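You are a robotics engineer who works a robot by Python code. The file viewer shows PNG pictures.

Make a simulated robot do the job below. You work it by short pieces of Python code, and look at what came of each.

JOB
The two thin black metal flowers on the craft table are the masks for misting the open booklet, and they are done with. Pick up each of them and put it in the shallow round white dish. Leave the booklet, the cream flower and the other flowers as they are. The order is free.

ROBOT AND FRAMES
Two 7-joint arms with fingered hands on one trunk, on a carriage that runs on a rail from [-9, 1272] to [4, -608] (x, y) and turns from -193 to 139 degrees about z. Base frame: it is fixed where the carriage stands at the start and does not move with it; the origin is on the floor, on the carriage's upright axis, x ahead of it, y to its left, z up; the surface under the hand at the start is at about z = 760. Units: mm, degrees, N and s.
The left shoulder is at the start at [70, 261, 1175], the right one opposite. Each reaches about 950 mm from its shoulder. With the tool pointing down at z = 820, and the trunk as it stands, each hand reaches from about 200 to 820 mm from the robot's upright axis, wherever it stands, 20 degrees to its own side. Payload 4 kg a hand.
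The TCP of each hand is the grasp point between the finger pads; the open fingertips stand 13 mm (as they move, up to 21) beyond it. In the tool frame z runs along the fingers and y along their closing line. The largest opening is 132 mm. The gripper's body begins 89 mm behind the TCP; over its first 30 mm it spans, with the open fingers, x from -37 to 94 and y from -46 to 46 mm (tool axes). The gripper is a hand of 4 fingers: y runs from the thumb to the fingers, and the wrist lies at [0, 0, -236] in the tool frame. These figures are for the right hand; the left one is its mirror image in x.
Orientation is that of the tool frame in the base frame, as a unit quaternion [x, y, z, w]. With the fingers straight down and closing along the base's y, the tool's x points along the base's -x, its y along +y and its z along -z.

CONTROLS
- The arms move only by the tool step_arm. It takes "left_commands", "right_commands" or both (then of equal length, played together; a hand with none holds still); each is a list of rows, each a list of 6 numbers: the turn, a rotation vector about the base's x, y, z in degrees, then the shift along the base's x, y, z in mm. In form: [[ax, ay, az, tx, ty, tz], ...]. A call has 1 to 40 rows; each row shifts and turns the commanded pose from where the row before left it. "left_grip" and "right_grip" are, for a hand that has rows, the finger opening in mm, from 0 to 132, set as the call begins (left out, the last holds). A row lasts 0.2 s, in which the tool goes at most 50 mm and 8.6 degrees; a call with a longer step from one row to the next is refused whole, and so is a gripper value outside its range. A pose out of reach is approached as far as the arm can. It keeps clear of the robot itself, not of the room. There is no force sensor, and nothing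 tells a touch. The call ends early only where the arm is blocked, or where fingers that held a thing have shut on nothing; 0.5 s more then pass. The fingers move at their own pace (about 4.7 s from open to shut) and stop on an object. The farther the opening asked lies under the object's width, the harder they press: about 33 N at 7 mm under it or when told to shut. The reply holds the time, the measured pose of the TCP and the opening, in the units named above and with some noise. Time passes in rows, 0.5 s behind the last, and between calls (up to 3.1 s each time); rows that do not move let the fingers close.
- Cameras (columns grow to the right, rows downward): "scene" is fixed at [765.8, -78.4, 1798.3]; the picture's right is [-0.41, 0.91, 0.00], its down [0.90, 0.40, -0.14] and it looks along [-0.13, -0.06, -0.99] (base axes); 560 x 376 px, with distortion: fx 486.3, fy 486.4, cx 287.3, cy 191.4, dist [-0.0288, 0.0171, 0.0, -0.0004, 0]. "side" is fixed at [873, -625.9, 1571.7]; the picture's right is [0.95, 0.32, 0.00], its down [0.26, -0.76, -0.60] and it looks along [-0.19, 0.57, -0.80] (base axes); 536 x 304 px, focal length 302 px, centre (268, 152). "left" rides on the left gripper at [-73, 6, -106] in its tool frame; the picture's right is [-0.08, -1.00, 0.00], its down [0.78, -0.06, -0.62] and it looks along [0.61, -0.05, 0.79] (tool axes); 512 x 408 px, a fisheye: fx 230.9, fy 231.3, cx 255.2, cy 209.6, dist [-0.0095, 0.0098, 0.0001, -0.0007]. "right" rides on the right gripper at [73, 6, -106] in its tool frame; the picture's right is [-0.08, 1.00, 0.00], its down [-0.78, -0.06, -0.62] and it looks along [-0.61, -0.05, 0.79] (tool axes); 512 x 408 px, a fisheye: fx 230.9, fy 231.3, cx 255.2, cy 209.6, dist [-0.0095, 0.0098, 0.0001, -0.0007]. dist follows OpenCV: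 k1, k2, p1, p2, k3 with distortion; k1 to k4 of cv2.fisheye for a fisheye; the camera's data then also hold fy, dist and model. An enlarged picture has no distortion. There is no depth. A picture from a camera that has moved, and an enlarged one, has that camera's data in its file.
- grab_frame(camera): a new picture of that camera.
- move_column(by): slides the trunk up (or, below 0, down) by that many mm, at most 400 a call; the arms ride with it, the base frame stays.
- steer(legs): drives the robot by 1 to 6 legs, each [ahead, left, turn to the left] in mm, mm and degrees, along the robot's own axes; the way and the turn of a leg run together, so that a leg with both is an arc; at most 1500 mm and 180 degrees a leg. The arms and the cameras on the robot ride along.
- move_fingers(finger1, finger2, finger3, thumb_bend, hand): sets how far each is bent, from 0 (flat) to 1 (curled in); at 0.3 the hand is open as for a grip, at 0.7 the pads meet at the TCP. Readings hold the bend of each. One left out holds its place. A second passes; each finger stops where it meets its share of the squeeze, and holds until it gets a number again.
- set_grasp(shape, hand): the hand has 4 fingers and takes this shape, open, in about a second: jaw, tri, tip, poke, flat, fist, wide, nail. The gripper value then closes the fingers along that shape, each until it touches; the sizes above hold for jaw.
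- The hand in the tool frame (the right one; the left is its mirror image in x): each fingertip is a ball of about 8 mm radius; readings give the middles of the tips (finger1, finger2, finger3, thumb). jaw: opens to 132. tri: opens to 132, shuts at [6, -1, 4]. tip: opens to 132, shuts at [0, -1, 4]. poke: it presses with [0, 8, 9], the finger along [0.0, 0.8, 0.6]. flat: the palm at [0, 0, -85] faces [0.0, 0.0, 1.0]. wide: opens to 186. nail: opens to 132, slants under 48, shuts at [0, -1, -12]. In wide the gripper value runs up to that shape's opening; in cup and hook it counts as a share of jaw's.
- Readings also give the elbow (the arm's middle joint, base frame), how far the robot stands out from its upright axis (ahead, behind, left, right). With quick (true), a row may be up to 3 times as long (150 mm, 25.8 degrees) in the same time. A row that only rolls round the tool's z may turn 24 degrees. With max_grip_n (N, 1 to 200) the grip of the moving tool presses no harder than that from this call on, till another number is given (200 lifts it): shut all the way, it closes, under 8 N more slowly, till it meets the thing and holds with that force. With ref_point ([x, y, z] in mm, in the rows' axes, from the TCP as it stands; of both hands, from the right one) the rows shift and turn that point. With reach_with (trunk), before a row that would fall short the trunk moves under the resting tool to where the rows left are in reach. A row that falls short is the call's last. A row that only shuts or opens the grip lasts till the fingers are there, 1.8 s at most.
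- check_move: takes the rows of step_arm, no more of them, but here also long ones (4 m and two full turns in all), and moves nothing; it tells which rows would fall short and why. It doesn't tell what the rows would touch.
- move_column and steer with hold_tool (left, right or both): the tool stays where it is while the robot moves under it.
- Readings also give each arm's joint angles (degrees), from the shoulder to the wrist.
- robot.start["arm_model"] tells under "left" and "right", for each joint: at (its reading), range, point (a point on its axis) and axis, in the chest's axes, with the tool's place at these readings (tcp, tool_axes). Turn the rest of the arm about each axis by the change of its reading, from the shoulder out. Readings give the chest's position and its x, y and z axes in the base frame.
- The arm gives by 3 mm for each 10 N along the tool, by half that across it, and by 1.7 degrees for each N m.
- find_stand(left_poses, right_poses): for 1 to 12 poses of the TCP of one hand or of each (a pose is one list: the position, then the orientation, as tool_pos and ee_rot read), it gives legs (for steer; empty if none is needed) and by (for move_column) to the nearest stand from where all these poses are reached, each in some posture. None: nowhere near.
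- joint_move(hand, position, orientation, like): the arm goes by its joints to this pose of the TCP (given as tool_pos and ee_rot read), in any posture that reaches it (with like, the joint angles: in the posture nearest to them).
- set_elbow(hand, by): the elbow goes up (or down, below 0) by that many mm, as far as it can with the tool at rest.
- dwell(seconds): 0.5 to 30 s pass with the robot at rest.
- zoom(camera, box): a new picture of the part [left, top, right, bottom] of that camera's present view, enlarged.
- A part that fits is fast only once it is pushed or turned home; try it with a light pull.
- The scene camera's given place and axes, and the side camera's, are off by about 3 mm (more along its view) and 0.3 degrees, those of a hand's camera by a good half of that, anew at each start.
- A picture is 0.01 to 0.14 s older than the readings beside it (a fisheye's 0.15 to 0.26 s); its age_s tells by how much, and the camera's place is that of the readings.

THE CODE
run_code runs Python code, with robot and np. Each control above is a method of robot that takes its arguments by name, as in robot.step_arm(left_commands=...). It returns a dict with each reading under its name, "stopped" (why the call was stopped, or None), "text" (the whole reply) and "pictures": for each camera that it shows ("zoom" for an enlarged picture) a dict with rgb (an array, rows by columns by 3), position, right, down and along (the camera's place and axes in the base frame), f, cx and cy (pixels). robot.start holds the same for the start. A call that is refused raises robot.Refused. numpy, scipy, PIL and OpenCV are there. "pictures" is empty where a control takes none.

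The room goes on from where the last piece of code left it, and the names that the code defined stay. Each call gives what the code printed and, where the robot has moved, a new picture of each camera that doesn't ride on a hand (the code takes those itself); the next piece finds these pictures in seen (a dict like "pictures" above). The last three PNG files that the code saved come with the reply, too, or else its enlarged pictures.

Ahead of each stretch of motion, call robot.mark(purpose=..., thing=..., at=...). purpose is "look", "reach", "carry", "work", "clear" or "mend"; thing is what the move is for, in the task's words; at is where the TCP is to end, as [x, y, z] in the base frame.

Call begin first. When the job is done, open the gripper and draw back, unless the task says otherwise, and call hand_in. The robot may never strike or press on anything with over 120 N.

Request:
begin()

```text
The code runs in /workdir/runs/start0.
t: 0.0
left_tool_pos: [629.4, 267.4, 996.1]
left_ee_rot: [0.0, 1.0, 0.0, 0.0]
left_width: 131.8
left_shape: jaw
left_bend: [0.3, 0.3, 0.3, 0.3]
left_fingertips: [[-23.2, 74.5, 5.3], [0.0, 73.5, 5.0], [23.3, 74.0, 5.1], [-0.3, -76.1, 4.7]]
left_joint angles: [76.5, 35.7, -55.2, 74.1, -109.1, 112.1, -58.7]
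left_elbow: [384.9, 457.7, 1118.9]
right_tool_pos: [644.4, -236.8, 962.3]
right_ee_rot: [0.0, 1.0, 0.0, 0.0]
right_width: 131.7
right_shape: jaw
right_bend: [0.3, 0.3, 0.3, 0.3]
right_fingertips: [[22.8, 74.1, 5.4], [0.5, 73.3, 5.1], [-23.0, 73.9, 5.3], [0.3, -74.3, 4.3]]
right_joint angles: [71.0, 29.4, -48.6, 71.0, -118.0, 112.7, 119.7]
right_elbow: [397.3, -421.1, 1083.4]
trunk travel left (down, up): [-652.0, 288.0]
robot x, y, heading: [1.0, 1.6, 0.2]
stands out: [731.0, 219.0, 1483.0, 819.0]
chest position: [0.8, 0.7, 1175.5]
chest axes: [[1.0, 0.0, 0.0], [0.0, 1.0, 0.0], [0.0, 0.0, 1.0]]
at 0 s; pictures: scene, side
```

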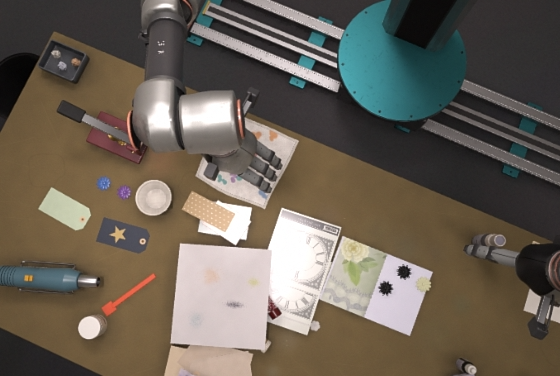

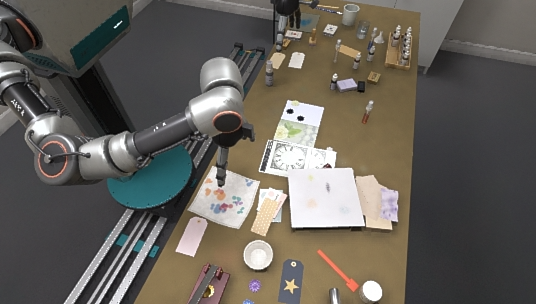

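```python
from PIL import Image
import json
print(robot.start.keys())
def save(p,name): Image.fromarray(np.asarray(p['rgb']).astype('uint8')).save(name)
Z={}
for n,c,b in [('s_fl','scene',[365,245,445,315]),('d_fl','side',[270,92,330,137]),('s_dish','scene',[115,160,195,230])]:
    r=robot.zoom(camera=c,box=b); Z[n]=r['pictures']['zoom']; save(Z[n],n+'.png')
    print(n,{k:v for k,v in Z[n].items() if k!='rgb'},Z[n]['rgb'].shape)
print(robot.start['arm_model'])
```

```text
dict_keys(['stopped', 'text', 't', 'left_tool_pos', 'left_ee_rot', 'left_width', 'left_shape', 'left_bend', 'left_fingertips', 'left_joint angles', 'left_elbow', 'right_tool_pos', 'right_ee_rot', 'right_width', 'right_shape', 'right_bend', 'right_fingertips', 'right_joint angles', 'right_elbow', 'trunk travel left (down, up)', 'robot x, y, heading', 'stands out', 'chest position', 'chest axes', 'pictures', 'arm_model'])
s_fl {'position': array([ 765.8,  -78.4, 1798.3]), 'right': array([-0.4082,  0.9129,  0.    ]), 'down': array([ 0.9037,  0.4041, -0.1415]), 'along': array([-0.1291, -0.0577, -0.9899]), 'f': 2588.0, 'cx': -348.8, 'cy': -285.6, 'age_s': 0.104} (375, 560, 3)
d_fl {'position': array([ 873. , -625.9, 1571.7]), 'right': array([0.9466, 0.3225, 0.    ]), 'down': array([ 0.2586, -0.759 , -0.5976]), 'along': array([-0.1927,  0.5656, -0.8018]), 'f': 2038.2, 'cx': 51.8, 'cy': 405.3, 'age_s': 0.085} (304, 536, 3)
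s_dish {'position': array([ 765.8,  -78.4, 1798.3]), 'right': array([-0.4082,  0.9129,  0.    ]), 'down': array([ 0.9037,  0.4041, -0.1415]), 'along': array([-0.1291, -0.0577, -0.9899]), 'f': 2600.2, 'cx': 988.9, 'cy': 168.4, 'age_s': 0.104} (375, 560, 3)
{'left': {'at': [76.53, 35.67, -55.16, 74.1, -109.12, 112.05, -58.67], 'range': [[-66.0, 170.0], [-23.0, 147.0], [-147.0, 147.0], [2.0, 144.0], [-164.0, 164.0], [-115.0, 115.0], [-172.0, 172.0]], 'point': [[70.0, 187.9, 0.0], [70.0, 261.0, 0.0], [158.3, 326.2, -21.1], [383.1, 457.4, -56.6], [485.5, 429.7, -26.4], [629.8, 266.2, 57.9], [629.8, 266.2, 2.9]], 'axis': [[0.0, -1.0, 0.0], [0.2329, 0.0, 0.9725], [-0.7901, -0.5831, 0.1892], [0.1327, -0.4641, -0.8758], [-0.792, 0.4816, -0.3753], [0.5196, 0.8544, -0.0001], [0.0002, 0.0, 1.0]], 'slides': [False, False, False, False, False, False, False], 'tcp': [629.8, 266.2, -178.5], 'tool_axes': [[-1.0, -0.0004, 0.0002], [-0.0004, 1.0, 0.0], [-0.0002, 0.0, -1.0]]}, 'right': {'at': [70.99, 29.36, -48.56, 70.97, -118.02, 112.69, 119.74], 'range': [[-66.0, 170.0], [-23.0, 147.0], [-147.0, 147.0], [2.0, 144.0], [-164.0, 164.0], [-115.0, 115.0], [-172.0, 172.0]], 'point': [[70.0, -187.9, 0.0], [70.0, -261.0, 0.0], [162.1, -315.9, -31.7], [394.7, -423.3, -89.9], [498.0, -396.1, -62.7], [645.9, -237.0, 24.0], [645.9, -237.0, -31.0]], 'axis': [[0.0, -1.0, 0.0], [-0.3258, 0.0, -0.9455], [0.824, -0.4903, -0.2839], [-0.0626, -0.5768, 0.8145], [0.801, 0.4577, 0.3858], [-0.4961, 0.8682, 0.0], [0.0, 0.0, -1.0]], 'slides': [False, False, False, False, False, False, False], 'tcp': [645.9, -237.0, -212.4], 'tool_axes': [[-1.0, -0.0001, 0.0], [-0.0001, 1.0, 0.0], [0.0, 0.0, -1.0]]}}
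at 0 s; pictures: s_fl.png, d_fl.png, s_dish.png
```

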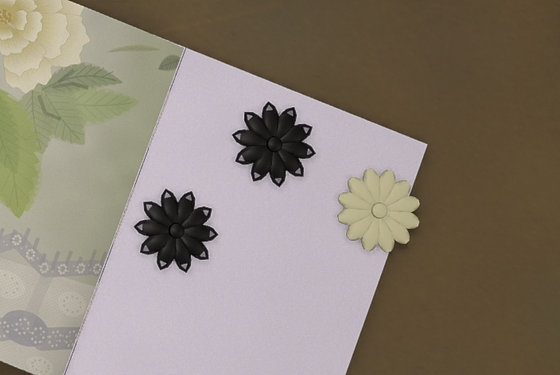

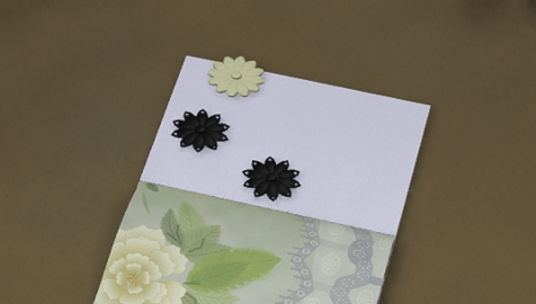

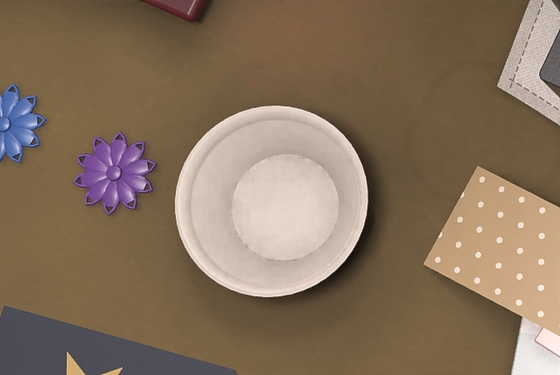

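```python
def ray(p,u,v):
    d=np.array(p['along'])+(u-p['cx'])/p['f']*np.array(p['right'])+(v-p['cy'])/p['f']*np.array(p['down'])
    return np.array(p['position'],float),d/np.linalg.norm(d)
def atz(p,u,v,z):
    o,d=ray(p,u,v); return o+d*(z-o[2])/d[2]
def tri(*rs):
    A=np.zeros((3,3));b=np.zeros(3)
    for o,d in rs:
        M=np.eye(3)-np.outer(d,d);A+=M;b+=M@o
    x=np.linalg.solve(A,b)
    return x,[np.linalg.norm(np.cross(x-o,d)) for o,d in rs]
def proj(p,X):
    d=np.array(X)-np.array(p['position']); z=d@np.array(p['along'])
    return np.array([p['cx']+p['f']*(d@np.array(p['right']))/z,p['cy']+p['f']*(d@np.array(p['down']))/z])
np.set_printoptions(precision=1,suppress=True)
for n,a,b in [('A',(274,144),(200.5,128)),('B',(176,231),(271,176.5)),('cream',(379,210.5),(236,74.5)),('corner',(427.5,144),(186,55.5)),('spine',(186,47.5),(140,180))]:
    print(n,tri(ray(Z['s_fl'],*a),ray(Z['d_fl'],*b)))
for n,c,b in [('s_fl2','scene',[372,258,424,302]),('d_fl2','side',[280,103,312,124]),('d_dish','side',[228,235,288,275])]:
    r=robot.zoom(camera=c,box=b); Z[n]=r['pictures']['zoom']; save(Z[n],n+'.png')
    print(n,{k:v for k,v in Z[n].items() if k!='rgb'},Z[n]['rgb'].shape)
```

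```text
A (array([689.6, 158. , 755.4]), [np.float64(3.468061459569619), np.float64(3.468061459569429)])
B (array([736.6, 135.4, 755.1]), [np.float64(3.1393269668204447), np.float64(3.139326966820392)])
cream (array([696.7, 206. , 754.4]), [np.float64(3.456397000576505), np.float64(3.456397000576372)])
corner (array([664.4, 214.9, 751.3]), [np.float64(3.5821605461981325), np.float64(3.582160546198334)])
spine (array([668.6, 112.1, 752.7]), [np.float64(3.6587968366134134), np.float64(3.6587968366133485)])
s_fl2 {'position': array([ 765.8,  -78.4, 1798.3]), 'right': array([-0.4,  0.9,  0. ]), 'down': array([ 0.9,  0.4, -0.1]), 'along': array([-0.1, -0.1, -1. ]), 'f': 4116.6, 'cx': -659.8, 'cy': -564.3, 'age_s': 0.104} (375, 560, 3)
d_fl2 {'position': array([ 873. , -625.9, 1571.7]), 'right': array([0.9, 0.3, 0. ]), 'down': array([ 0.3, -0.8, -0.6]), 'along': array([-0.2,  0.6, -0.8]), 'f': 4367.5, 'cx': -137.3, 'cy': 709.3, 'age_s': 0.085} (304, 536, 3)
d_dish {'position': array([ 873. , -625.9, 1571.7]), 'right': array([0.9, 0.3, 0. ]), 'down': array([ 0.3, -0.8, -0.6]), 'along': array([-0.2,  0.6, -0.8]), 'f': 2292.9, 'cx': 344.0, 'cy': -630.8, 'age_s': 0.085} (304, 536, 3)
at 0 s; pictures: s_fl2.png, d_fl2.png, d_dish.png
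```

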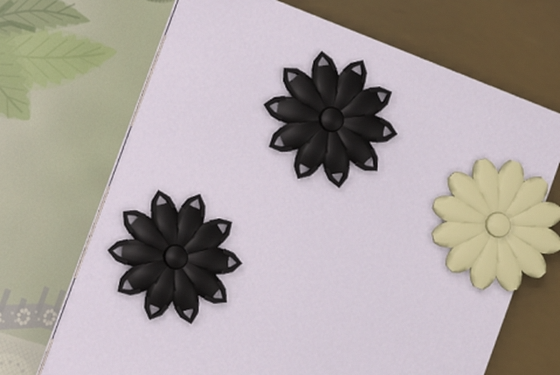

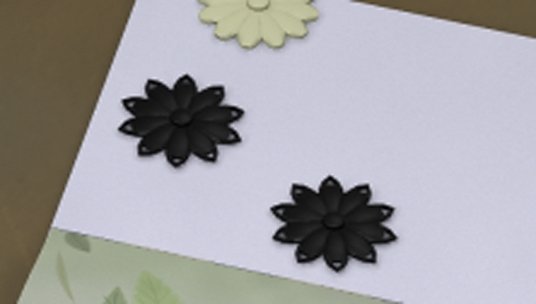

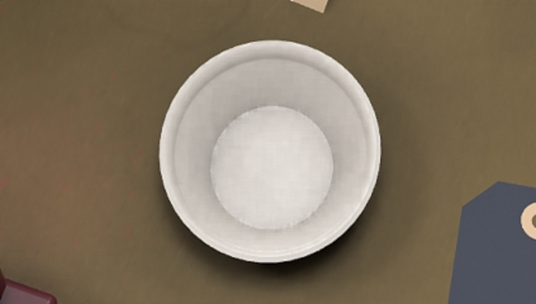

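```python
from scipy.spatial.transform import Rotation as Rot
print('rim',tri(ray(Z['s_dish'],271.5,201),ray(Z['d_dish'],270,151.5)))
print('bottom',tri(ray(Z['s_dish'],285,207),ray(Z['d_dish'],271.5,167)))
def quat(ang): # ang: direction of tool y in base
    return (Rot.from_euler('z',ang-90,degrees=True)*Rot.from_quat([0,1,0,0])).as_quat()
poses=[[690,158,755]+list(quat(121)),[690,158,860]+list(quat(121)),[737,135,755]+list(quat(163)),[737,135,860]+list(quat(163)),[735,-365,860]+list(quat(121)),[735,-365,770]+list(quat(121))]
poses=[[float(v) for v in p] for p in poses]
print(robot.find_stand(right_poses=poses)['text'])
for n,c,b in [('d_left','side',[230,0,430,115]),('d_mid','side',[170,110,420,260]),('s_mid','scene',[130,160,450,376])]:
    r=robot.zoom(camera=c,box=b); Z[n]=r['pictures']['zoom']; save(Z[n],n+'.png')
```

```text
rim (array([ 763.3, -391.9,  775.3]), [np.float64(2.851656354586422), np.float64(2.8516563545861446)])
bottom (array([ 763.2, -391.4,  757.1]), [np.float64(2.8637184327163574), np.float64(2.8637184327163525)])
legs: [[0.0, 0.0, 60.0]]
by: 0.0
at 0 s; pictures: scene, side, d_left.png, d_mid.png, s_mid.png
```

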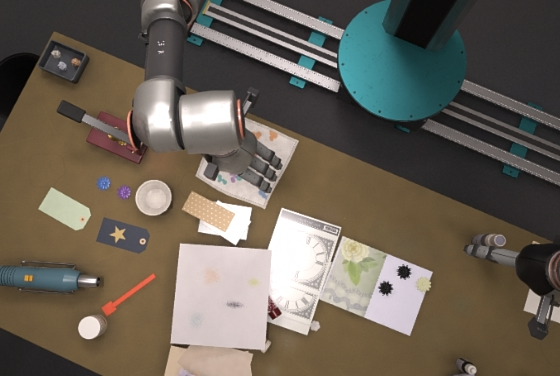

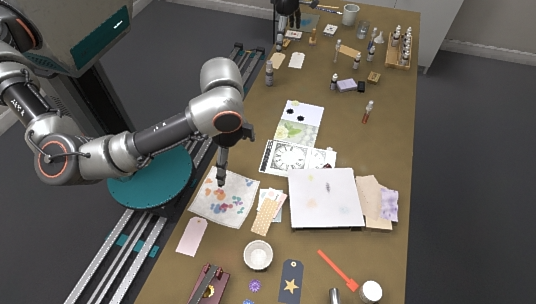

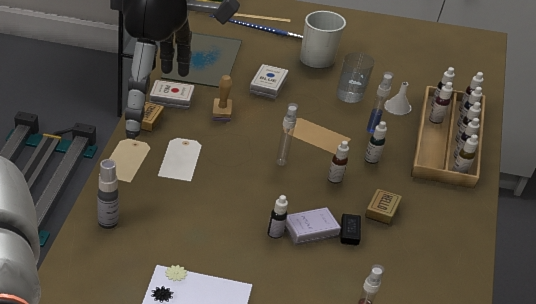

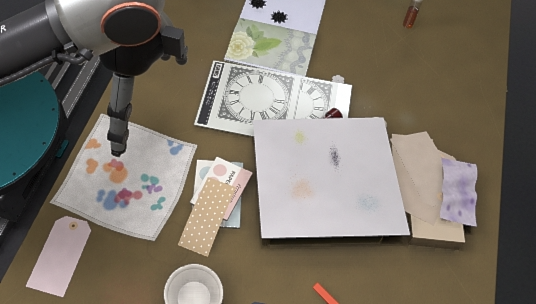

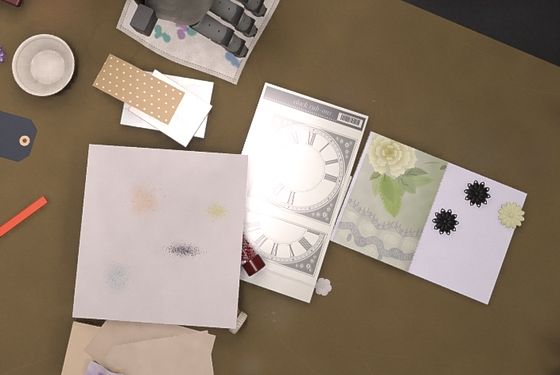

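```python
for a,b in [((90,144),(261,237)),((248,155),(254,120)),((237,328),(385,117)),((72,317),(410,236))]:
    print(tri(ray(Z['s_mid'],*a),ray(Z['d_mid'],*b)))
from scipy.optimize import least_squares
AM=robot.start['arm_model']
def fk(hand,q):
    m=AM[hand]; R=np.eye(3); t=np.zeros(3); el=None
    for i in range(7):
        p=np.array(m['point'][i]); a=np.array(m['axis'][i])
        if i==3: el=R@p+t
        Ri=Rot.from_rotvec(a*np.radians(q[i]-m['at'][i])).as_matrix()
        t=t+R@(p-Ri@p); R=R@Ri
    return R@np.array(m['tcp'])+t, R@np.array(m['tool_axes']).T, el
def ik(hand,pos,ang,head,q0,cy=0,cz=1175.5):
    H=Rot.from_euler('z',head,degrees=True).as_matrix()
    p=H.T@(np.array(pos)-np.array([0,cy,cz])); Rt=H.T@Rot.from_quat(quat(ang)).as_matrix()
    rg=np.array(AM[hand]['range'])
    def res(q):
        x,R,_=fk(hand,q)
        return np.r_[x-p,Rot.from_matrix(R@Rt.T).as_rotvec()*500,(q-q0)*0.01]
    s=least_squares(res,np.clip(q0,rg[:,0]+.1,rg[:,1]-.1),bounds=(rg[:,0],rg[:,1]))
    return s.x,np.linalg.norm(s.fun[:6]),H@fk(hand,s.x)[2]+np.array([0,cy,cz])
for head in (30,35,45):
    q=np.array(AM['right']['at']); print('head',head)
    for pos,ang in [([690,158,860],121),([690,158,750],121),([763,-392,860],100),([763,-392,765],100),([737,135,860],163),([737,135,750],163)]:
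        q,e,el=ik('right',pos,ang,head,q); print(pos,q,round(e,1),el)
```

```text
(array([ 825.7, -294.7,  788.1]), [np.float64(2.3563464672324876), np.float64(2.3563464672326524)])
(array([ 761.6, -116.5,  787.6]), [np.float64(3.6149524594557167), np.float64(3.614952459455919)])
(array([949.9, -46. , 786.8]), [np.float64(4.712070725848886), np.float64(4.712070725849129)])
(array([1015.7, -227.1,  785.1]), [np.float64(2.861408045880189), np.float64(2.8614080458802964)])
head 30
[690, 158, 860] [  65.9   23.4  -51.8   60.3 -123.6  101.2  115. ] 0.0 [ 538.7 -135.1 1049.5]
[690, 158, 750] [  59.    20.8  -53.5   52.4 -127.1   89.6  111.2] 0.0 [ 519.1 -127.4 1007.5]
[763, -392, 860] [ 44.9  79.5 -46.6  59.3 -95.8  85.2  87. ] 0.0 [ 440.5 -465.4 1127. ]
[763, -392, 765] [ 37.9  74.  -48.4  52.6 -94.5  75.   84.2] 0.0 [ 447.8 -449.  1089.4]
[737, 135, 860] [  73.4   25.8  -64.9   49.7 -112.8   93.4   66.9] 0.0 [ 551.5 -141.  1089.1]
[737, 135, 750] [  66.2   21.9  -65.9   40.3 -115.2   82.4   62.4] 0.0 [ 534.2 -122.5 1043.5]
head 35
[690, 158, 860] [  62.8   31.3  -49.7   67.2 -121.6  102.2  118.1] 0.0 [ 555.1 -141.7 1042.5]
[690, 158, 750] [  55.6   28.9  -51.6   59.9 -125.3   90.6  114.6] 0.0 [ 535.6 -137.  1000.7]
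[763, -392, 860] [   0.5   71.2   18.8   63.2 -115.6   97.7   83.4] 0.0 [ 436.4 -447.7 1065.4]
[763, -392, 765] [   2.9   64.2   13.7   57.2 -120.5   89.2   79.9] 0.0 [ 432.8 -429.3 1022.1]
[737, 135, 860] [  56.2   24.6  -24.7   61.7 -143.6  109.9   60.4] 0.0 [ 536.7 -118.  1007.9]
[737, 135, 750] [  50.    22.4  -25.4   53.7 -146.4   96.9   57.4] 0.0 [ 515.6 -115.8  972.3]
head 45
[690, 158, 860] [  55.5   47.2  -44.9   78.7 -116.4  102.   123.5] 0.0 [ 582.6 -152.1 1041.1]
[690, 158, 750] [  47.7   44.4  -47.1   72.  -120.4   90.1  120.4] 0.0 [ 564.7 -150.1 1001.4]
[763, -392, 860] [ -18.9   58.7   60.7   68.2 -134.1  108.9   73.7] 0.0 [ 440.7 -399.1 1009.8]
[763, -392, 765] [ -15.6   53.2   54.1   62.4 -137.4   98.5   70.9] 0.0 [ 430.1 -382.8  975.3]
[737, 135, 860] [  44.6   35.8  -12.1   74.4 -142.3  115.    62.4] 0.0 [ 551.9 -117.8  979.2]
[737, 135, 750] [  37.5   33.2  -12.7   67.5 -145.2  101.9   59.7] 0.0 [ 527.3 -122.4  943.7]
at 0 s; pictures: none, as the robot has not moved
```

```python
for head in (30,35,40,45):
    H=Rot.from_euler('z',-head,degrees=True).as_matrix()
    cur=np.array(robot.start['right_tool_pos']); ca=90; rows=[]
    for pos,ang in [([690,158,860],121),([690,158,745],121),([690,158,830],121),([763,-392,830],100),([763,-392,760],100),([763,-392,830],100),([737,135,830],163),([737,135,745],163)]:
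        p=H@np.array(pos,float); a=ang-head
        rows.append([0,0,float(a-ca)]+[float(v) for v in p-cur]); cur=p; ca=a
    print(head,robot.check_move(right_commands=rows)['text'])
```

```text
30 every row is in reach
right fingertips at the last pose, as now bent (base frame): [[640.0, -213.0, 740.0], [657.0, -198.0, 740.0], [674.0, -182.0, 740.0], [758.0, -307.0, 741.0]]
35 every row is in reach
right fingertips at the last pose, as now bent (base frame): [[619.0, -268.0, 740.0], [637.0, -254.0, 740.0], [655.0, -240.0, 740.0], [729.0, -371.0, 741.0]]
40 every row is in reach
right fingertips at the last pose, as now bent (base frame): [[593.0, -321.0, 740.0], [612.0, -308.0, 740.0], [632.0, -296.0, 740.0], [694.0, -433.0, 741.0]]
45 every row is in reach
right fingertips at the last pose, as now bent (base frame): [[563.0, -371.0, 740.0], [583.0, -361.0, 740.0], [604.0, -350.0, 740.0], [653.0, -492.0, 741.0]]
at 0 s; pictures: scene, side
```

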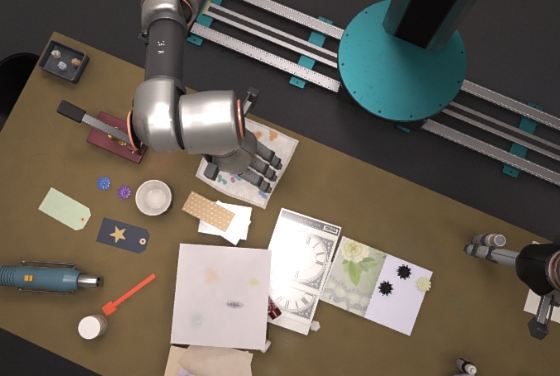

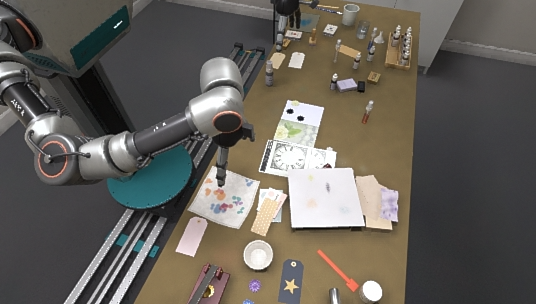

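```python
def show(r):
    print('t',r['t'],'stopped',r['stopped'])
    for k in ['right_tool_pos','right_ee_rot','right_width','right_bend','right_fingertips','right_joint angles','right_elbow','robot x, y, heading','chest position']:
        print(' ',k,np.array(r[k]).tolist() if k in r else None)
robot.mark(purpose='reach',thing='first black metal flower',at=[690,158,752])
r=robot.steer(legs=[[0,0,33]]); show(r)
r=robot.set_grasp(shape='nail',hand='right'); show(r)
g=robot.grab_frame(camera='right'); H0=g['pictures']['right']; save(H0,'h0.png')
print({k:(np.array(v).tolist()) for k,v in H0.items() if k!='rgb'})
```

```text
t 1.8 stopped None
  right_tool_pos [671.1, 155.9, 963.5]
  right_ee_rot [-0.285, 0.958, -0.002, 0.0]
  right_width 131.7
  right_bend [0.3, 0.3, 0.3, 0.3]
  right_fingertips [[22.8, 74.1, 5.4], [0.5, 73.3, 5.1], [-23.0, 73.9, 5.3], [0.3, -74.3, 4.3]]
  right_joint angles [71.1, 29.3, -48.6, 70.9, -118.1, 112.8, 119.7]
  right_elbow [562.5, -138.5, 1086.6]
  robot x, y, heading [1.9, 1.8, 33.1]
  chest position [-1.4, 0.3, 1176.0]
t 2.7 stopped None
  right_tool_pos [670.9, 154.2, 963.5]
  right_ee_rot [-0.285, 0.959, 0.0, -0.001]
  right_width 131.8
  right_bend [0.04, 0.3, 0.04, 0.27]
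  right_fingertips [[22.6, 100.6, -9.1], [0.5, 73.3, 5.1], [-23.2, 100.0, -10.1], [0.1, -75.5, 3.6]]
  right_joint angles [71.0, 29.4, -48.6, 71.0, -118.0, 112.7, 119.7]
  right_elbow [561.7, -139.7, 1085.0]
  robot x, y, heading [1.8, 1.8, 33.1]
  chest position [-0.1, -0.5, 1175.8]
{'position': [607.2, 119.0, 1071.0], 'right': [-0.4801, 0.8772, 0.0002], 'down': [0.6903, 0.3777, 0.6171], 'along': [0.5412, 0.2963, -0.7869], 'f': 230.9, 'cx': 255.2, 'cy': 209.6, 'fy': 231.3, 'dist': [-0.0095, 0.0098, 0.0001, -0.0007], 'model': 'fisheye', 'age_s': 0.2}
at 3 s; pictures: scene, side, h0.png
```

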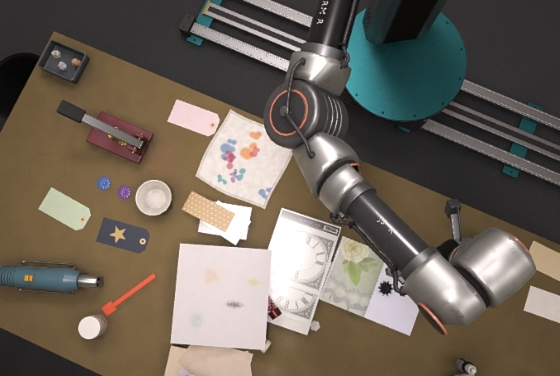

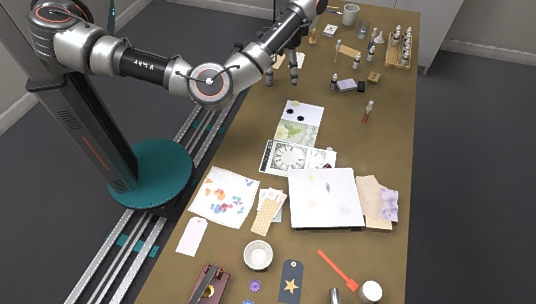

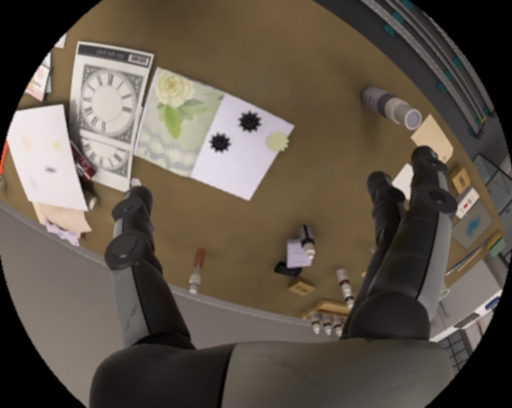

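```python
r=robot.zoom(camera='right',box=[200,85,300,165]); Z['h1']=r['pictures']['zoom']; save(Z['h1'],'h1.png')
print({k:(np.array(v).tolist()) for k,v in Z['h1'].items() if k!='rgb'},Z['h1']['rgb'].shape)
for X in ([689.6,158,755.4],[736.6,135.4,755.1],[696.7,206,754.4],[664.4,214.9,751.3],[668.6,112.1,752.7]): print(proj(Z['h1'],X))
```

```text
{'position': [607.2, 119.0, 1071.0], 'right': [-0.4801, 0.8772, 0.0002], 'down': [0.6903, 0.3777, 0.6171], 'along': [0.5412, 0.2963, -0.7869], 'f': 1042.8, 'cx': 283.5, 'cy': 677.2, 'age_s': 0.2} (512, 512, 3)
[265.  255.5]
[129.4 356.7]
[390.8 352.3]
[473.3 269.5]
[151.7  97.2]
at 3 s; pictures: h1.png
```

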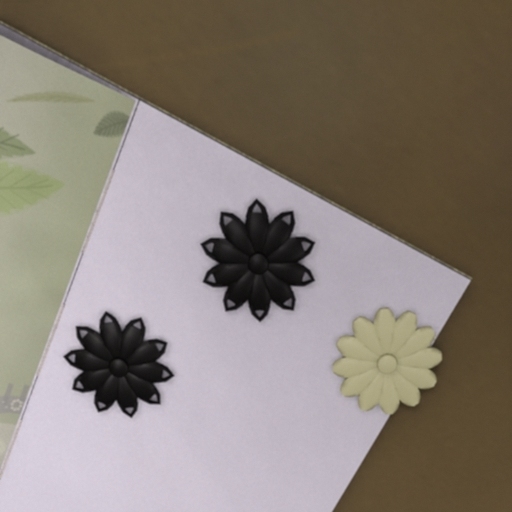

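```python
obs={'A':{'s_fl':(274,144),'d_fl':(200.5,128),'h1':(258.5,263.5)},
'B':{'s_fl':(176,231),'d_fl':(271,176.5),'h1':(119,367.5)},
'cream':{'s_fl':(379,210.5),'d_fl':(236,74.5),'h1':(387,364)},
'corner':{'s_fl':(427.5,144),'d_fl':(186,55.5),'h1':(471,280)},
'spine':{'s_fl':(186,47.5),'d_fl':(140,180),'h1':(139.5,100)}}
for n,o in obs.items():
    rs={k:ray(Z[k],*v) for k,v in o.items()}
    print(n,'all',tri(*rs.values())[0],np.array(tri(*rs.values())[1]),'sh',tri(rs['s_fl'],rs['h1'])[0],'dh',tri(rs['d_fl'],rs['h1'])[0],'h@757',atz(Z['h1'],*o['h1'],757))
```

```text
A all [690.5 156.9 757.7] [4.1 3.  1.3] sh [687.7 154.5 771.9] dh [692.8 157.6 756. ] h@757 [692.1 157.2 757. ]
B all [737.7 133.5 759.1] [4.1 2.7 1.7] sh [734.3 132.4 770.9] dh [740.2 133.7 757.6] h@757 [740.5 133.8 757. ]
cream all [697.8 205.2 757. ] [4.3 2.8 2. ] sh [694.6 200.8 774. ] dh [700.2 206.8 754.4] h@757 [699.6 206.2 757. ]
corner all [665.4 214.5 753. ] [4.4 2.9 1.8] sh [663.1 208.6 773.6] dh [667.6 216.4 750.2] h@757 [666.2 214.3 757. ]
spine all [669.5 110.2 755.7] [4.1 3.5 1. ] sh [667.1 109.2 768.6] dh [671.6 110.1 754.7] h@757 [669.9 109.6 757. ]
at 3 s; pictures: none, as the robot has not moved
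```

```python
def Rof(r): return Rot.from_quat(r['right_ee_rot'])
def ease(n):
    s=np.linspace(0,1,n+1); return np.diff(3*s**2-2*s**3)
last=g
cmd_p=np.array([670.9,154.2,963.5]); cmd_a=90+33.1
def go(p,a,n,**kw):
    global cmd_p,cmd_a,last
    d=np.array(p,float)-cmd_p; da=a-cmd_a
    rows=[[0,0,float(da*w)]+[float(v) for v in d*w] for w in ease(n)]
    last=robot.step_arm(right_commands=rows,**kw); cmd_p=np.array(p,float); cmd_a=a
    show(last); return last
r=go([692,157,815],121,14,right_grip=44)
g=robot.grab_frame(camera='right'); H1=g['pictures']['right']; save(H1,'h2full.png'); show(g)
r=robot.zoom(camera='right',box=[165,80,345,260]); Z['h2']=r['pictures']['zoom']; save(Z['h2'],'h2.png')
print({k:(np.array(v).tolist()) for k,v in Z['h2'].items() if k!='rgb'})
```

```text
t 5.8 stopped None
  right_tool_pos [691.0, 156.3, 814.8]
  right_ee_rot [-0.267, 0.964, -0.003, 0.001]
  right_width 42.6
  right_bend [0.02, 0.61, 0.02, 0.42]
  right_fingertips [[22.9, 100.7, -10.6], [0.2, 30.3, -11.4], [-22.8, 101.1, -11.7], [0.6, -31.8, -12.2]]
  right_joint angles [66.2, 29.9, -63.1, 61.3, -115.1, 92.3, 118.2]
  right_elbow [553.4, -145.3, 1051.8]
  robot x, y, heading [1.8, 1.8, 33.1]
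  chest position [-0.1, -0.5, 1175.7]
Traceback (most recent call last):
  File "code9", line 14, in <module>
    g=robot.grab_frame(camera='right'); H1=g['pictures']['right']; save(H1,'h2full.png'); show(g)
                                                                                          ~~~~^^^
  File "code6", line 3, in show
    print('t',r['t'],'stopped',r['stopped'])
              ~^^^^^
KeyError: 't'
at 6 s; pictures: scene, side, h2full.png
```

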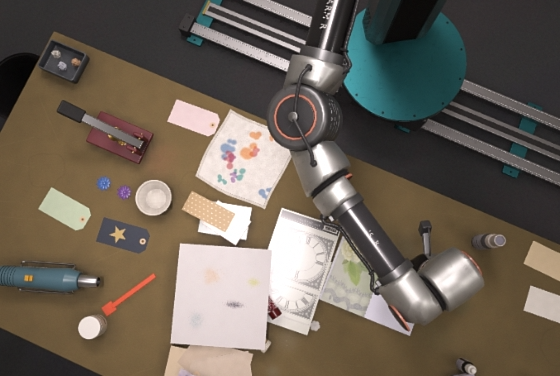

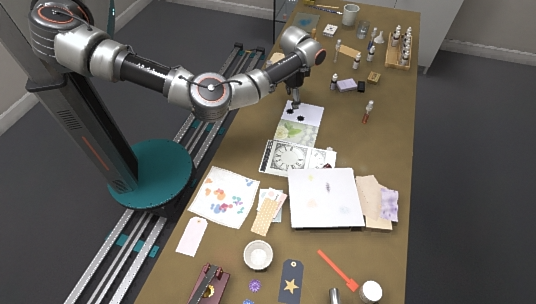

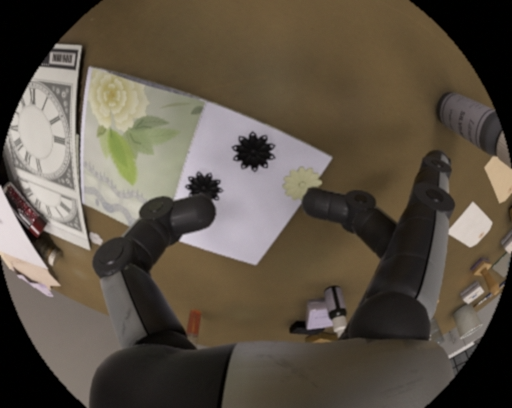

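```python
print(g.keys())
r=robot.zoom(camera='right',box=[165,80,345,260]); Z['h2']=r['pictures']['zoom']; save(Z['h2'],'h2.png')
print({k:(np.array(v).tolist()) for k,v in Z['h2'].items() if k!='rgb'})
r=robot.zoom(camera='right',box=[220,118,288,186]); Z['h2b']=r['pictures']['zoom']; save(Z['h2b'],'h2b.png')
print({k:(np.array(v).tolist()) for k,v in Z['h2b'].items() if k!='rgb'})
r=robot.zoom(camera='side',box=[268,88,328,124]); Z['d2']=r['pictures']['zoom']; save(Z['d2'],'d2.png')
def tips(r): return np.array(r['right_tool_pos'])+Rof(r).apply(np.array(r['right_fingertips']))
for t in tips(last): print(t,proj(Z['h2'],t),proj(Z['d2'],t))
```

```text
dict_keys(['stopped', 'text', 'taken', 'pictures'])
{'position': [625.9, 125.2, 921.3], 'right': [-0.4481, 0.894, -0.0055], 'down': [0.7012, 0.3553, 0.6182], 'along': [0.5546, 0.2732, -0.786], 'f': 549.9, 'cx': 256.4, 'cy': 375.6, 'age_s': 0.193}
{'position': [625.9, 125.2, 921.3], 'right': [-0.4481, 0.894, -0.0055], 'down': [0.7012, 0.3553, 0.6182], 'along': [0.5546, 0.2732, -0.786], 'f': 1600.1, 'cx': 264.9, 'cy': 675.3, 'age_s': 0.193}
[619.5 230.9 824.8] [788.3 231.1] [ 96.6 -66. ]
[675.2 182.2 826. ] [393.7 356.6] [185.7  30.2]
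[658.5 254.8 825.9] [691.9 418. ] [196.1 -82.7]
[706.8 128.8 827.2] [107.1 374.8] [222.4 128.1]
at 6 s; pictures: h2.png, h2b.png, d2.png
```

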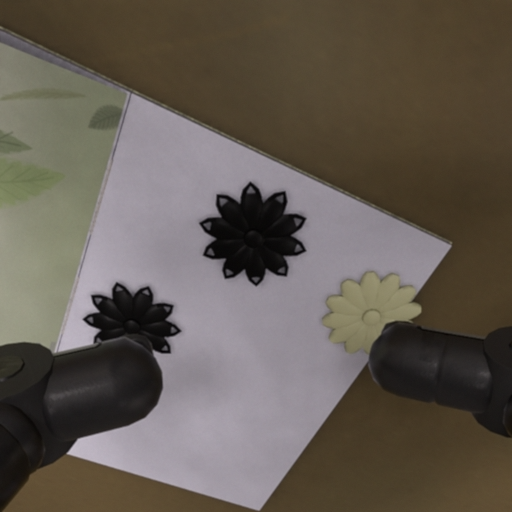

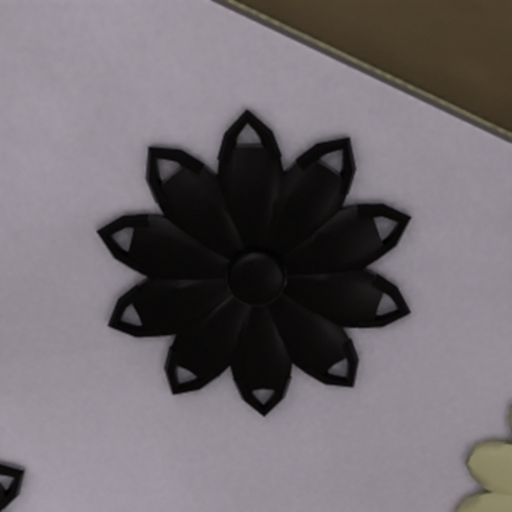

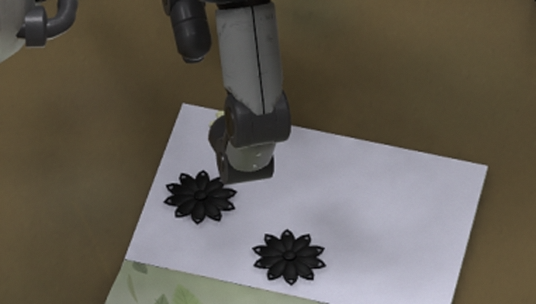

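```python
obs['A']['h2']=(253.5,239); obs['B']['h2']=(133,327); obs['cream']['h2']=(372,317); obs['corner']['h2']=(451.5,244); obs['spine']['h2']=(131,94)
for n,o in obs.items():
    rs={k:ray(Z[k],*v) for k,v in o.items()}
    x,e=tri(rs['h1'],rs['h2'])
    print(n,'hh',x,np.array(e),'all',tri(*rs.values())[0],'dh2',tri(rs['d_fl'],rs['h2'])[0],'sh2',tri(rs['s_fl'],rs['h2'])[0])
for z in (748,752,756,760,764):
    print(z,[[round(float(np.linalg.norm(atz(Z[k],*obs[a][k],z)-atz(Z[k],*obs[b][k],z))),2) for k in ('s_fl','d_fl','h1','h2')] for a,b in (('corner','spine'),('B','cream'))])
tp=[(247,109),(350,137),(411,217),(410,313),(354,387),(264,417),(172,394),(108,325),(96,231),(148,146)]
for z in (754,757,760):
    P=np.array([atz(Z['h2b'],*t,z) for t in tp]); c=P.mean(0); print(z,c,np.linalg.norm(P-c,axis=1),np.degrees(np.arctan2(*(P-c)[:,1::-1].T)))
for z in (757,759,761,763): print(atz(Z['h2b'],257,279,z))
r=robot.zoom(camera='right',box=[160,180,230,245]); save(r['pictures']['zoom'],'thumb.png')
r=robot.zoom(camera='right',box=[290,170,360,235]); save(r['pictures']['zoom'],'fing.png')
```

```text
A hh [691.4 156.5 760.1] [0.4 0.4] all [690.9 156.4 758.9] dh2 [693.2 157.  756.8] sh2 [687.4 154.1 770.4]
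B hh [738.3 133.3 762.3] [0.3 0.3] all [738.  133.1 760.6] dh2 [740.5 133.  758.7] sh2 [734.  132.4 768.2]
cream hh [698.9 205.4 759.8] [0.1 0.1] all [698.1 204.8 758.5] dh2 [700.5 207.  755. ] sh2 [694.5 200.9 769.4]
corner hh [666.4 214.9 755.2] [0.1 0.1] all [665.7 214.4 754. ] dh2 [667.6 217.9 749.2] sh2 [663.  209.1 767.3]
spine hh [667.5 109.7 768.1] [0.3 0.3] all [669.7 109.5 757.1] dh2 [671.9 108.9 755.9] sh2 [666.9 109.1 768.1]
748 [[102.99, 102.04, 107.8, 111.39], [81.63, 81.0, 85.5, 89.17]]
752 [[102.6, 101.55, 106.47, 108.82], [81.32, 80.6, 84.44, 87.11]]
756 [[102.21, 101.05, 105.13, 106.25], [81.01, 80.21, 83.38, 85.05]]
760 [[101.82, 100.56, 103.8, 103.68], [80.7, 79.82, 82.32, 82.99]]
764 [[101.42, 100.06, 102.46, 101.11], [80.39, 79.42, 81.26, 80.93]]
754 [693.5 157.  754. ] [18.1 18.1 18.  18.  18.1 18.1 18.1 18.  18.1 18.1] [-150.6  173.4  137.5  101.1   65.4   29.4   -6.5  -42.6  -78.6 -114.6]
757 [692.3 156.4 757. ] [17.8 17.8 17.7 17.7 17.8 17.8 17.7 17.7 17.8 17.8] [-150.6  173.4  137.5  101.1   65.4   29.4   -6.5  -42.6  -78.6 -114.6]
760 [691.1 155.8 760. ] [17.4 17.5 17.4 17.4 17.5 17.5 17.4 17.4 17.5 17.5] [-150.6  173.4  137.5  101.1   65.4   29.4   -6.5  -42.6  -78.6 -114.6]
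[692.9 156.8 757. ]
[692.1 156.4 759. ]
[691.3 156.1 761. ]
[690.5 155.7 763. ]
at 6 s; pictures: thumb.png, fing.png
```

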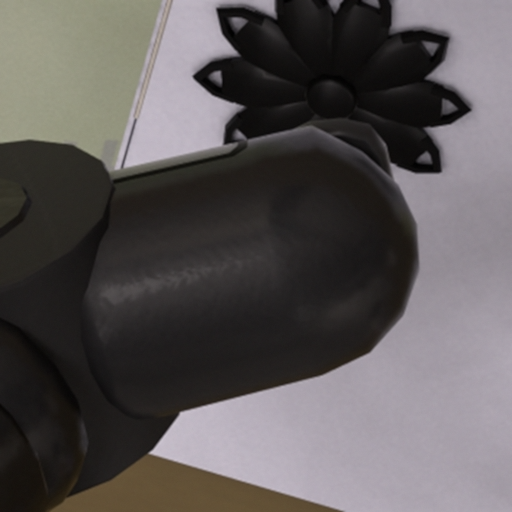

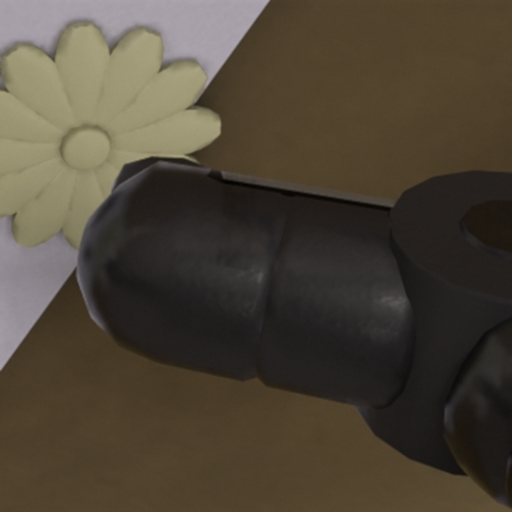

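```python
from PIL import ImageDraw
Z['th']=robot.zoom(camera='right',box=[160,180,230,245])['pictures']['zoom']
Z['fi']=robot.zoom(camera='right',box=[290,170,360,235])['pictures']['zoom']
def cone(p,pts):
    D=np.array([ray(p,*q)[1] for q in pts]); a=np.linalg.lstsq(D,np.ones(len(D)),rcond=None)[0]; n=np.linalg.norm(a)
    return a/n,np.arccos(1/n)
T=tips(last)
for k,pts,t in [('th',[(308,126),(345,143),(385,172),(405,205),(417,245),(415,280),(400,318),(372,352),(325,374)],T[3]),('fi',[(160,163),(130,181),(95,213),(78,250),(80,285),(100,325),(140,352),(180,368)],T[1])]:
    a,h=cone(Z[k],pts); o=np.array(Z[k]['position']); dist=(t-o)@a; c=o+a*dist
    print(k,'radius',dist*np.sin(h),'seen-minus-read (tool)',Rof(last).inv().apply(c-t))
# more points
tA_h1=[(256,198),(294,211),(315,242),(315,280),(295,311),(260,321),(224,312),(202,283),(201,245),(220,213)]
tA_s=[(285,68),(322,51),(363,61),(391,91),(397,132),(377,170),(340,187),(298,178),(270,146),(264,104)]
for k,tt in (('h1',tA_h1),('s_fl2',tA_s),('h2b',tp)):
    for z in (758,761,764):
        P=np.array([atz(Z[k],*t,z) for t in tt]); c=P.mean(0); print(k,z,c,round(np.linalg.norm(P-c,axis=1).mean(),2))
Z['s3']=robot.zoom(camera='scene',box=[250,190,440,340])['pictures']['zoom']
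Image.fromarray(H0['rgb'].astype('uint8')).crop((60,30,316,210)).resize((1024,720),Image.BICUBIC).save('a.png')
Image.fromarray(H1['rgb'].astype('uint8')).crop((40,30,360,280)).resize((1280,1000),Image.BICUBIC).save('b.png')
Image.fromarray(robot.start['pictures']['scene']['rgb'].astype('uint8')).crop((260,195,445,345)).resize((1110,900),Image.BICUBIC).save('c.png')
```

```text
th radius 9.934406442072097 seen-minus-read (tool) [-1.8  1.7 -0.7]
fi radius 7.9497423981362685 seen-minus-read (tool) [-0.4  2.7 -1. ]
h1 758 [691.6 156.9 758. ] 17.41
h1 761 [690.8 156.5 761. ] 17.25
h1 764 [690.  156.1 764. ] 17.08
s_fl2 758 [686.4 156.7 758. ] 16.77
s_fl2 761 [686.6 156.  761. ] 16.73
s_fl2 764 [686.8 155.3 764. ] 16.68
h2b 758 [691.9 156.2 758. ] 17.65
h2b 761 [690.7 155.6 761. ] 17.33
h2b 764 [689.5 155.1 764. ] 17.0
at 6 s; pictures: a.png, b.png, c.png
```

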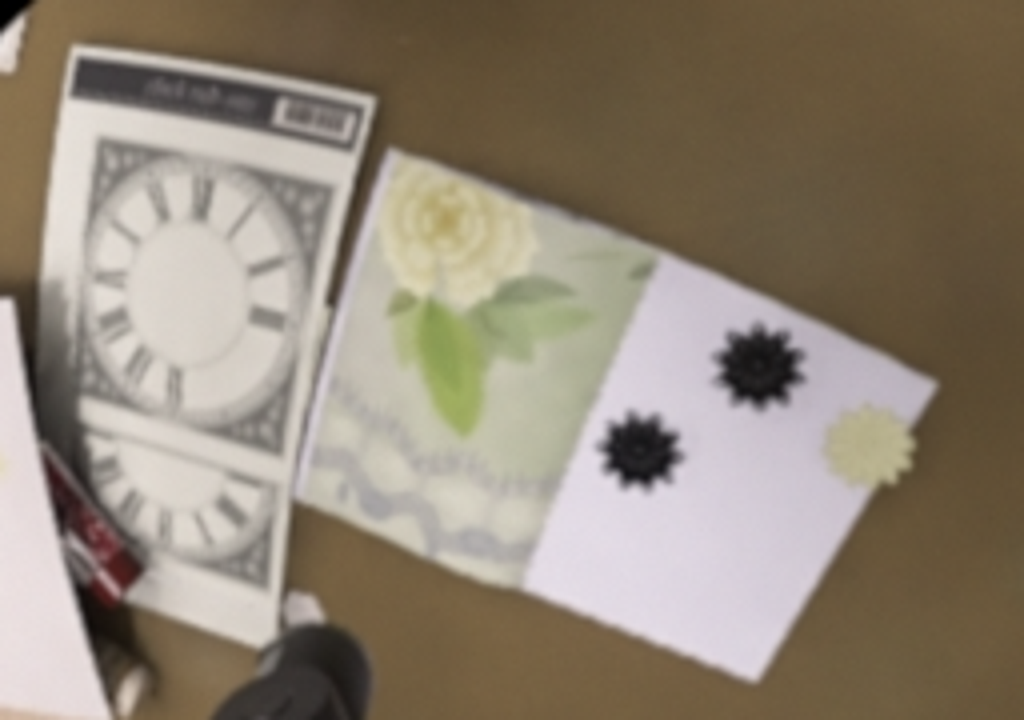

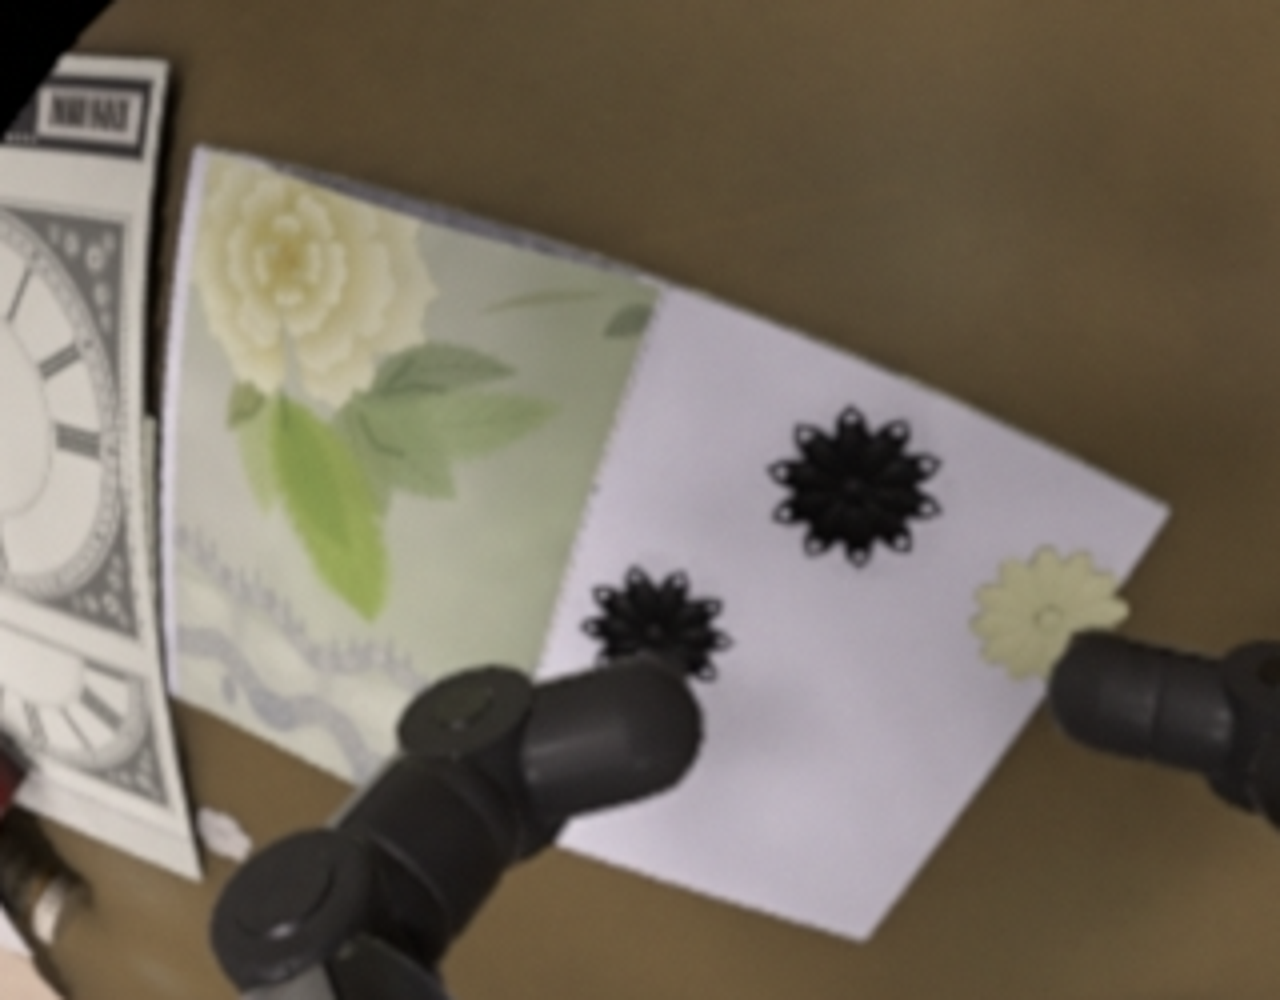

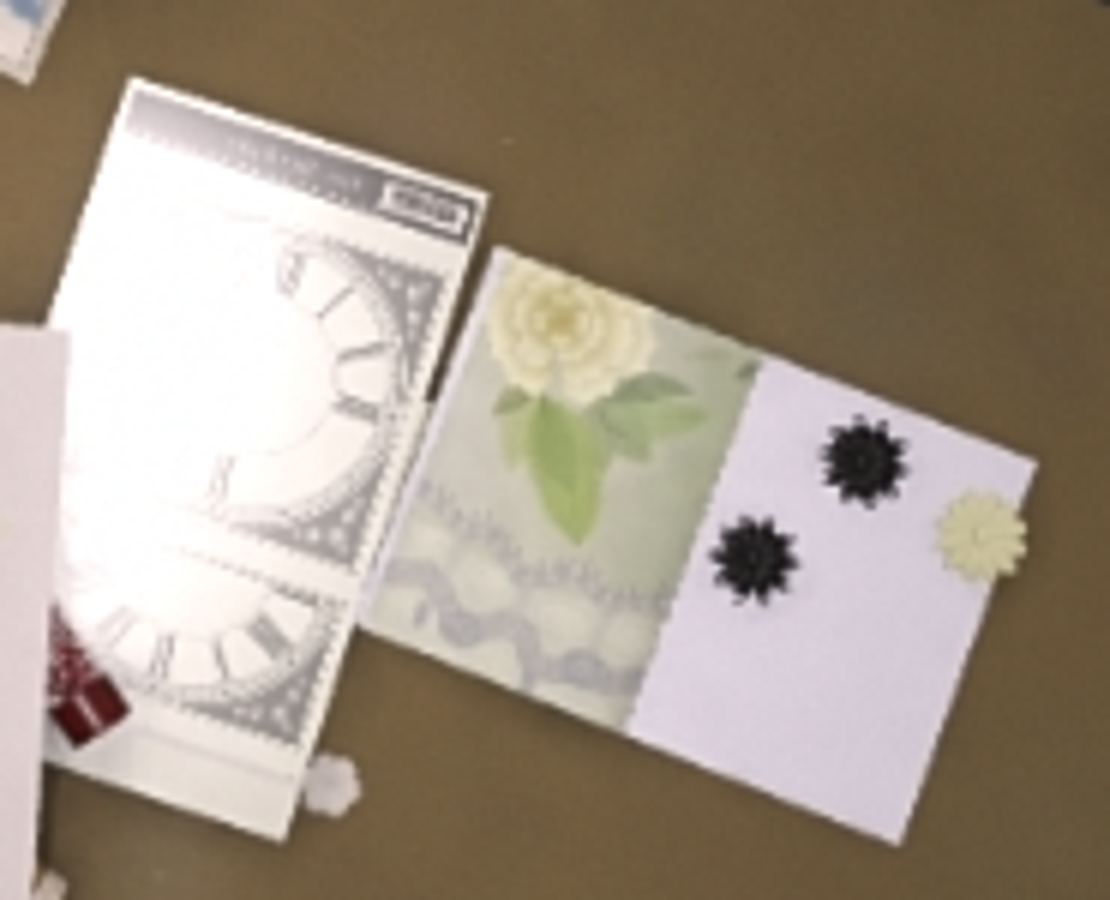

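```python
r=go([691,154,767],119.5,6)
def look(n,box=[185,145,335,265]):
    Z[n]=robot.zoom(camera='right',box=box)['pictures']['zoom']; save(Z[n],n+'.png')
    print({k:(np.array(v).tolist()) for k,v in Z[n].items() if k!='rgb'})
look('h3')
Z['d3']=robot.zoom(camera='side',box=[268,92,318,124])['pictures']['zoom']; save(Z['d3'],'d3.png')
for t in tips(last)[[1,3]]: print(t,proj(Z['h3'],t))
```

```text
t 7.5 stopped None
  right_tool_pos [690.0, 153.7, 766.0]
  right_ee_rot [-0.254, 0.967, -0.003, -0.001]
  right_width 42.6
  right_bend [0.02, 0.61, 0.02, 0.42]
  right_fingertips [[22.9, 100.7, -10.6], [0.2, 30.3, -11.4], [-22.8, 101.1, -11.7], [0.6, -31.8, -12.2]]
  right_joint angles [62.8, 28.9, -63.9, 58.1, -116.5, 87.6, 118.0]
  right_elbow [542.2, -140.6, 1032.0]
  robot x, y, heading [1.8, 1.8, 33.1]
  chest position [-0.1, -0.5, 1175.7]
{'position': [624.2, 123.7, 873.5], 'right': [-0.4226, 0.9063, -0.0066], 'down': [0.7127, 0.3368, 0.6154], 'along': [0.5599, 0.2553, -0.7883], 'f': 738.2, 'cx': 238.1, 'cy': 272.3, 'age_s': 0.204}
[674.9 180.1 777.2] [426.4 246.8]
[705.1 125.8 778.4] [ 44.6 271.2]
at 7 s; pictures: scene, side, h3.png, d3.png
```

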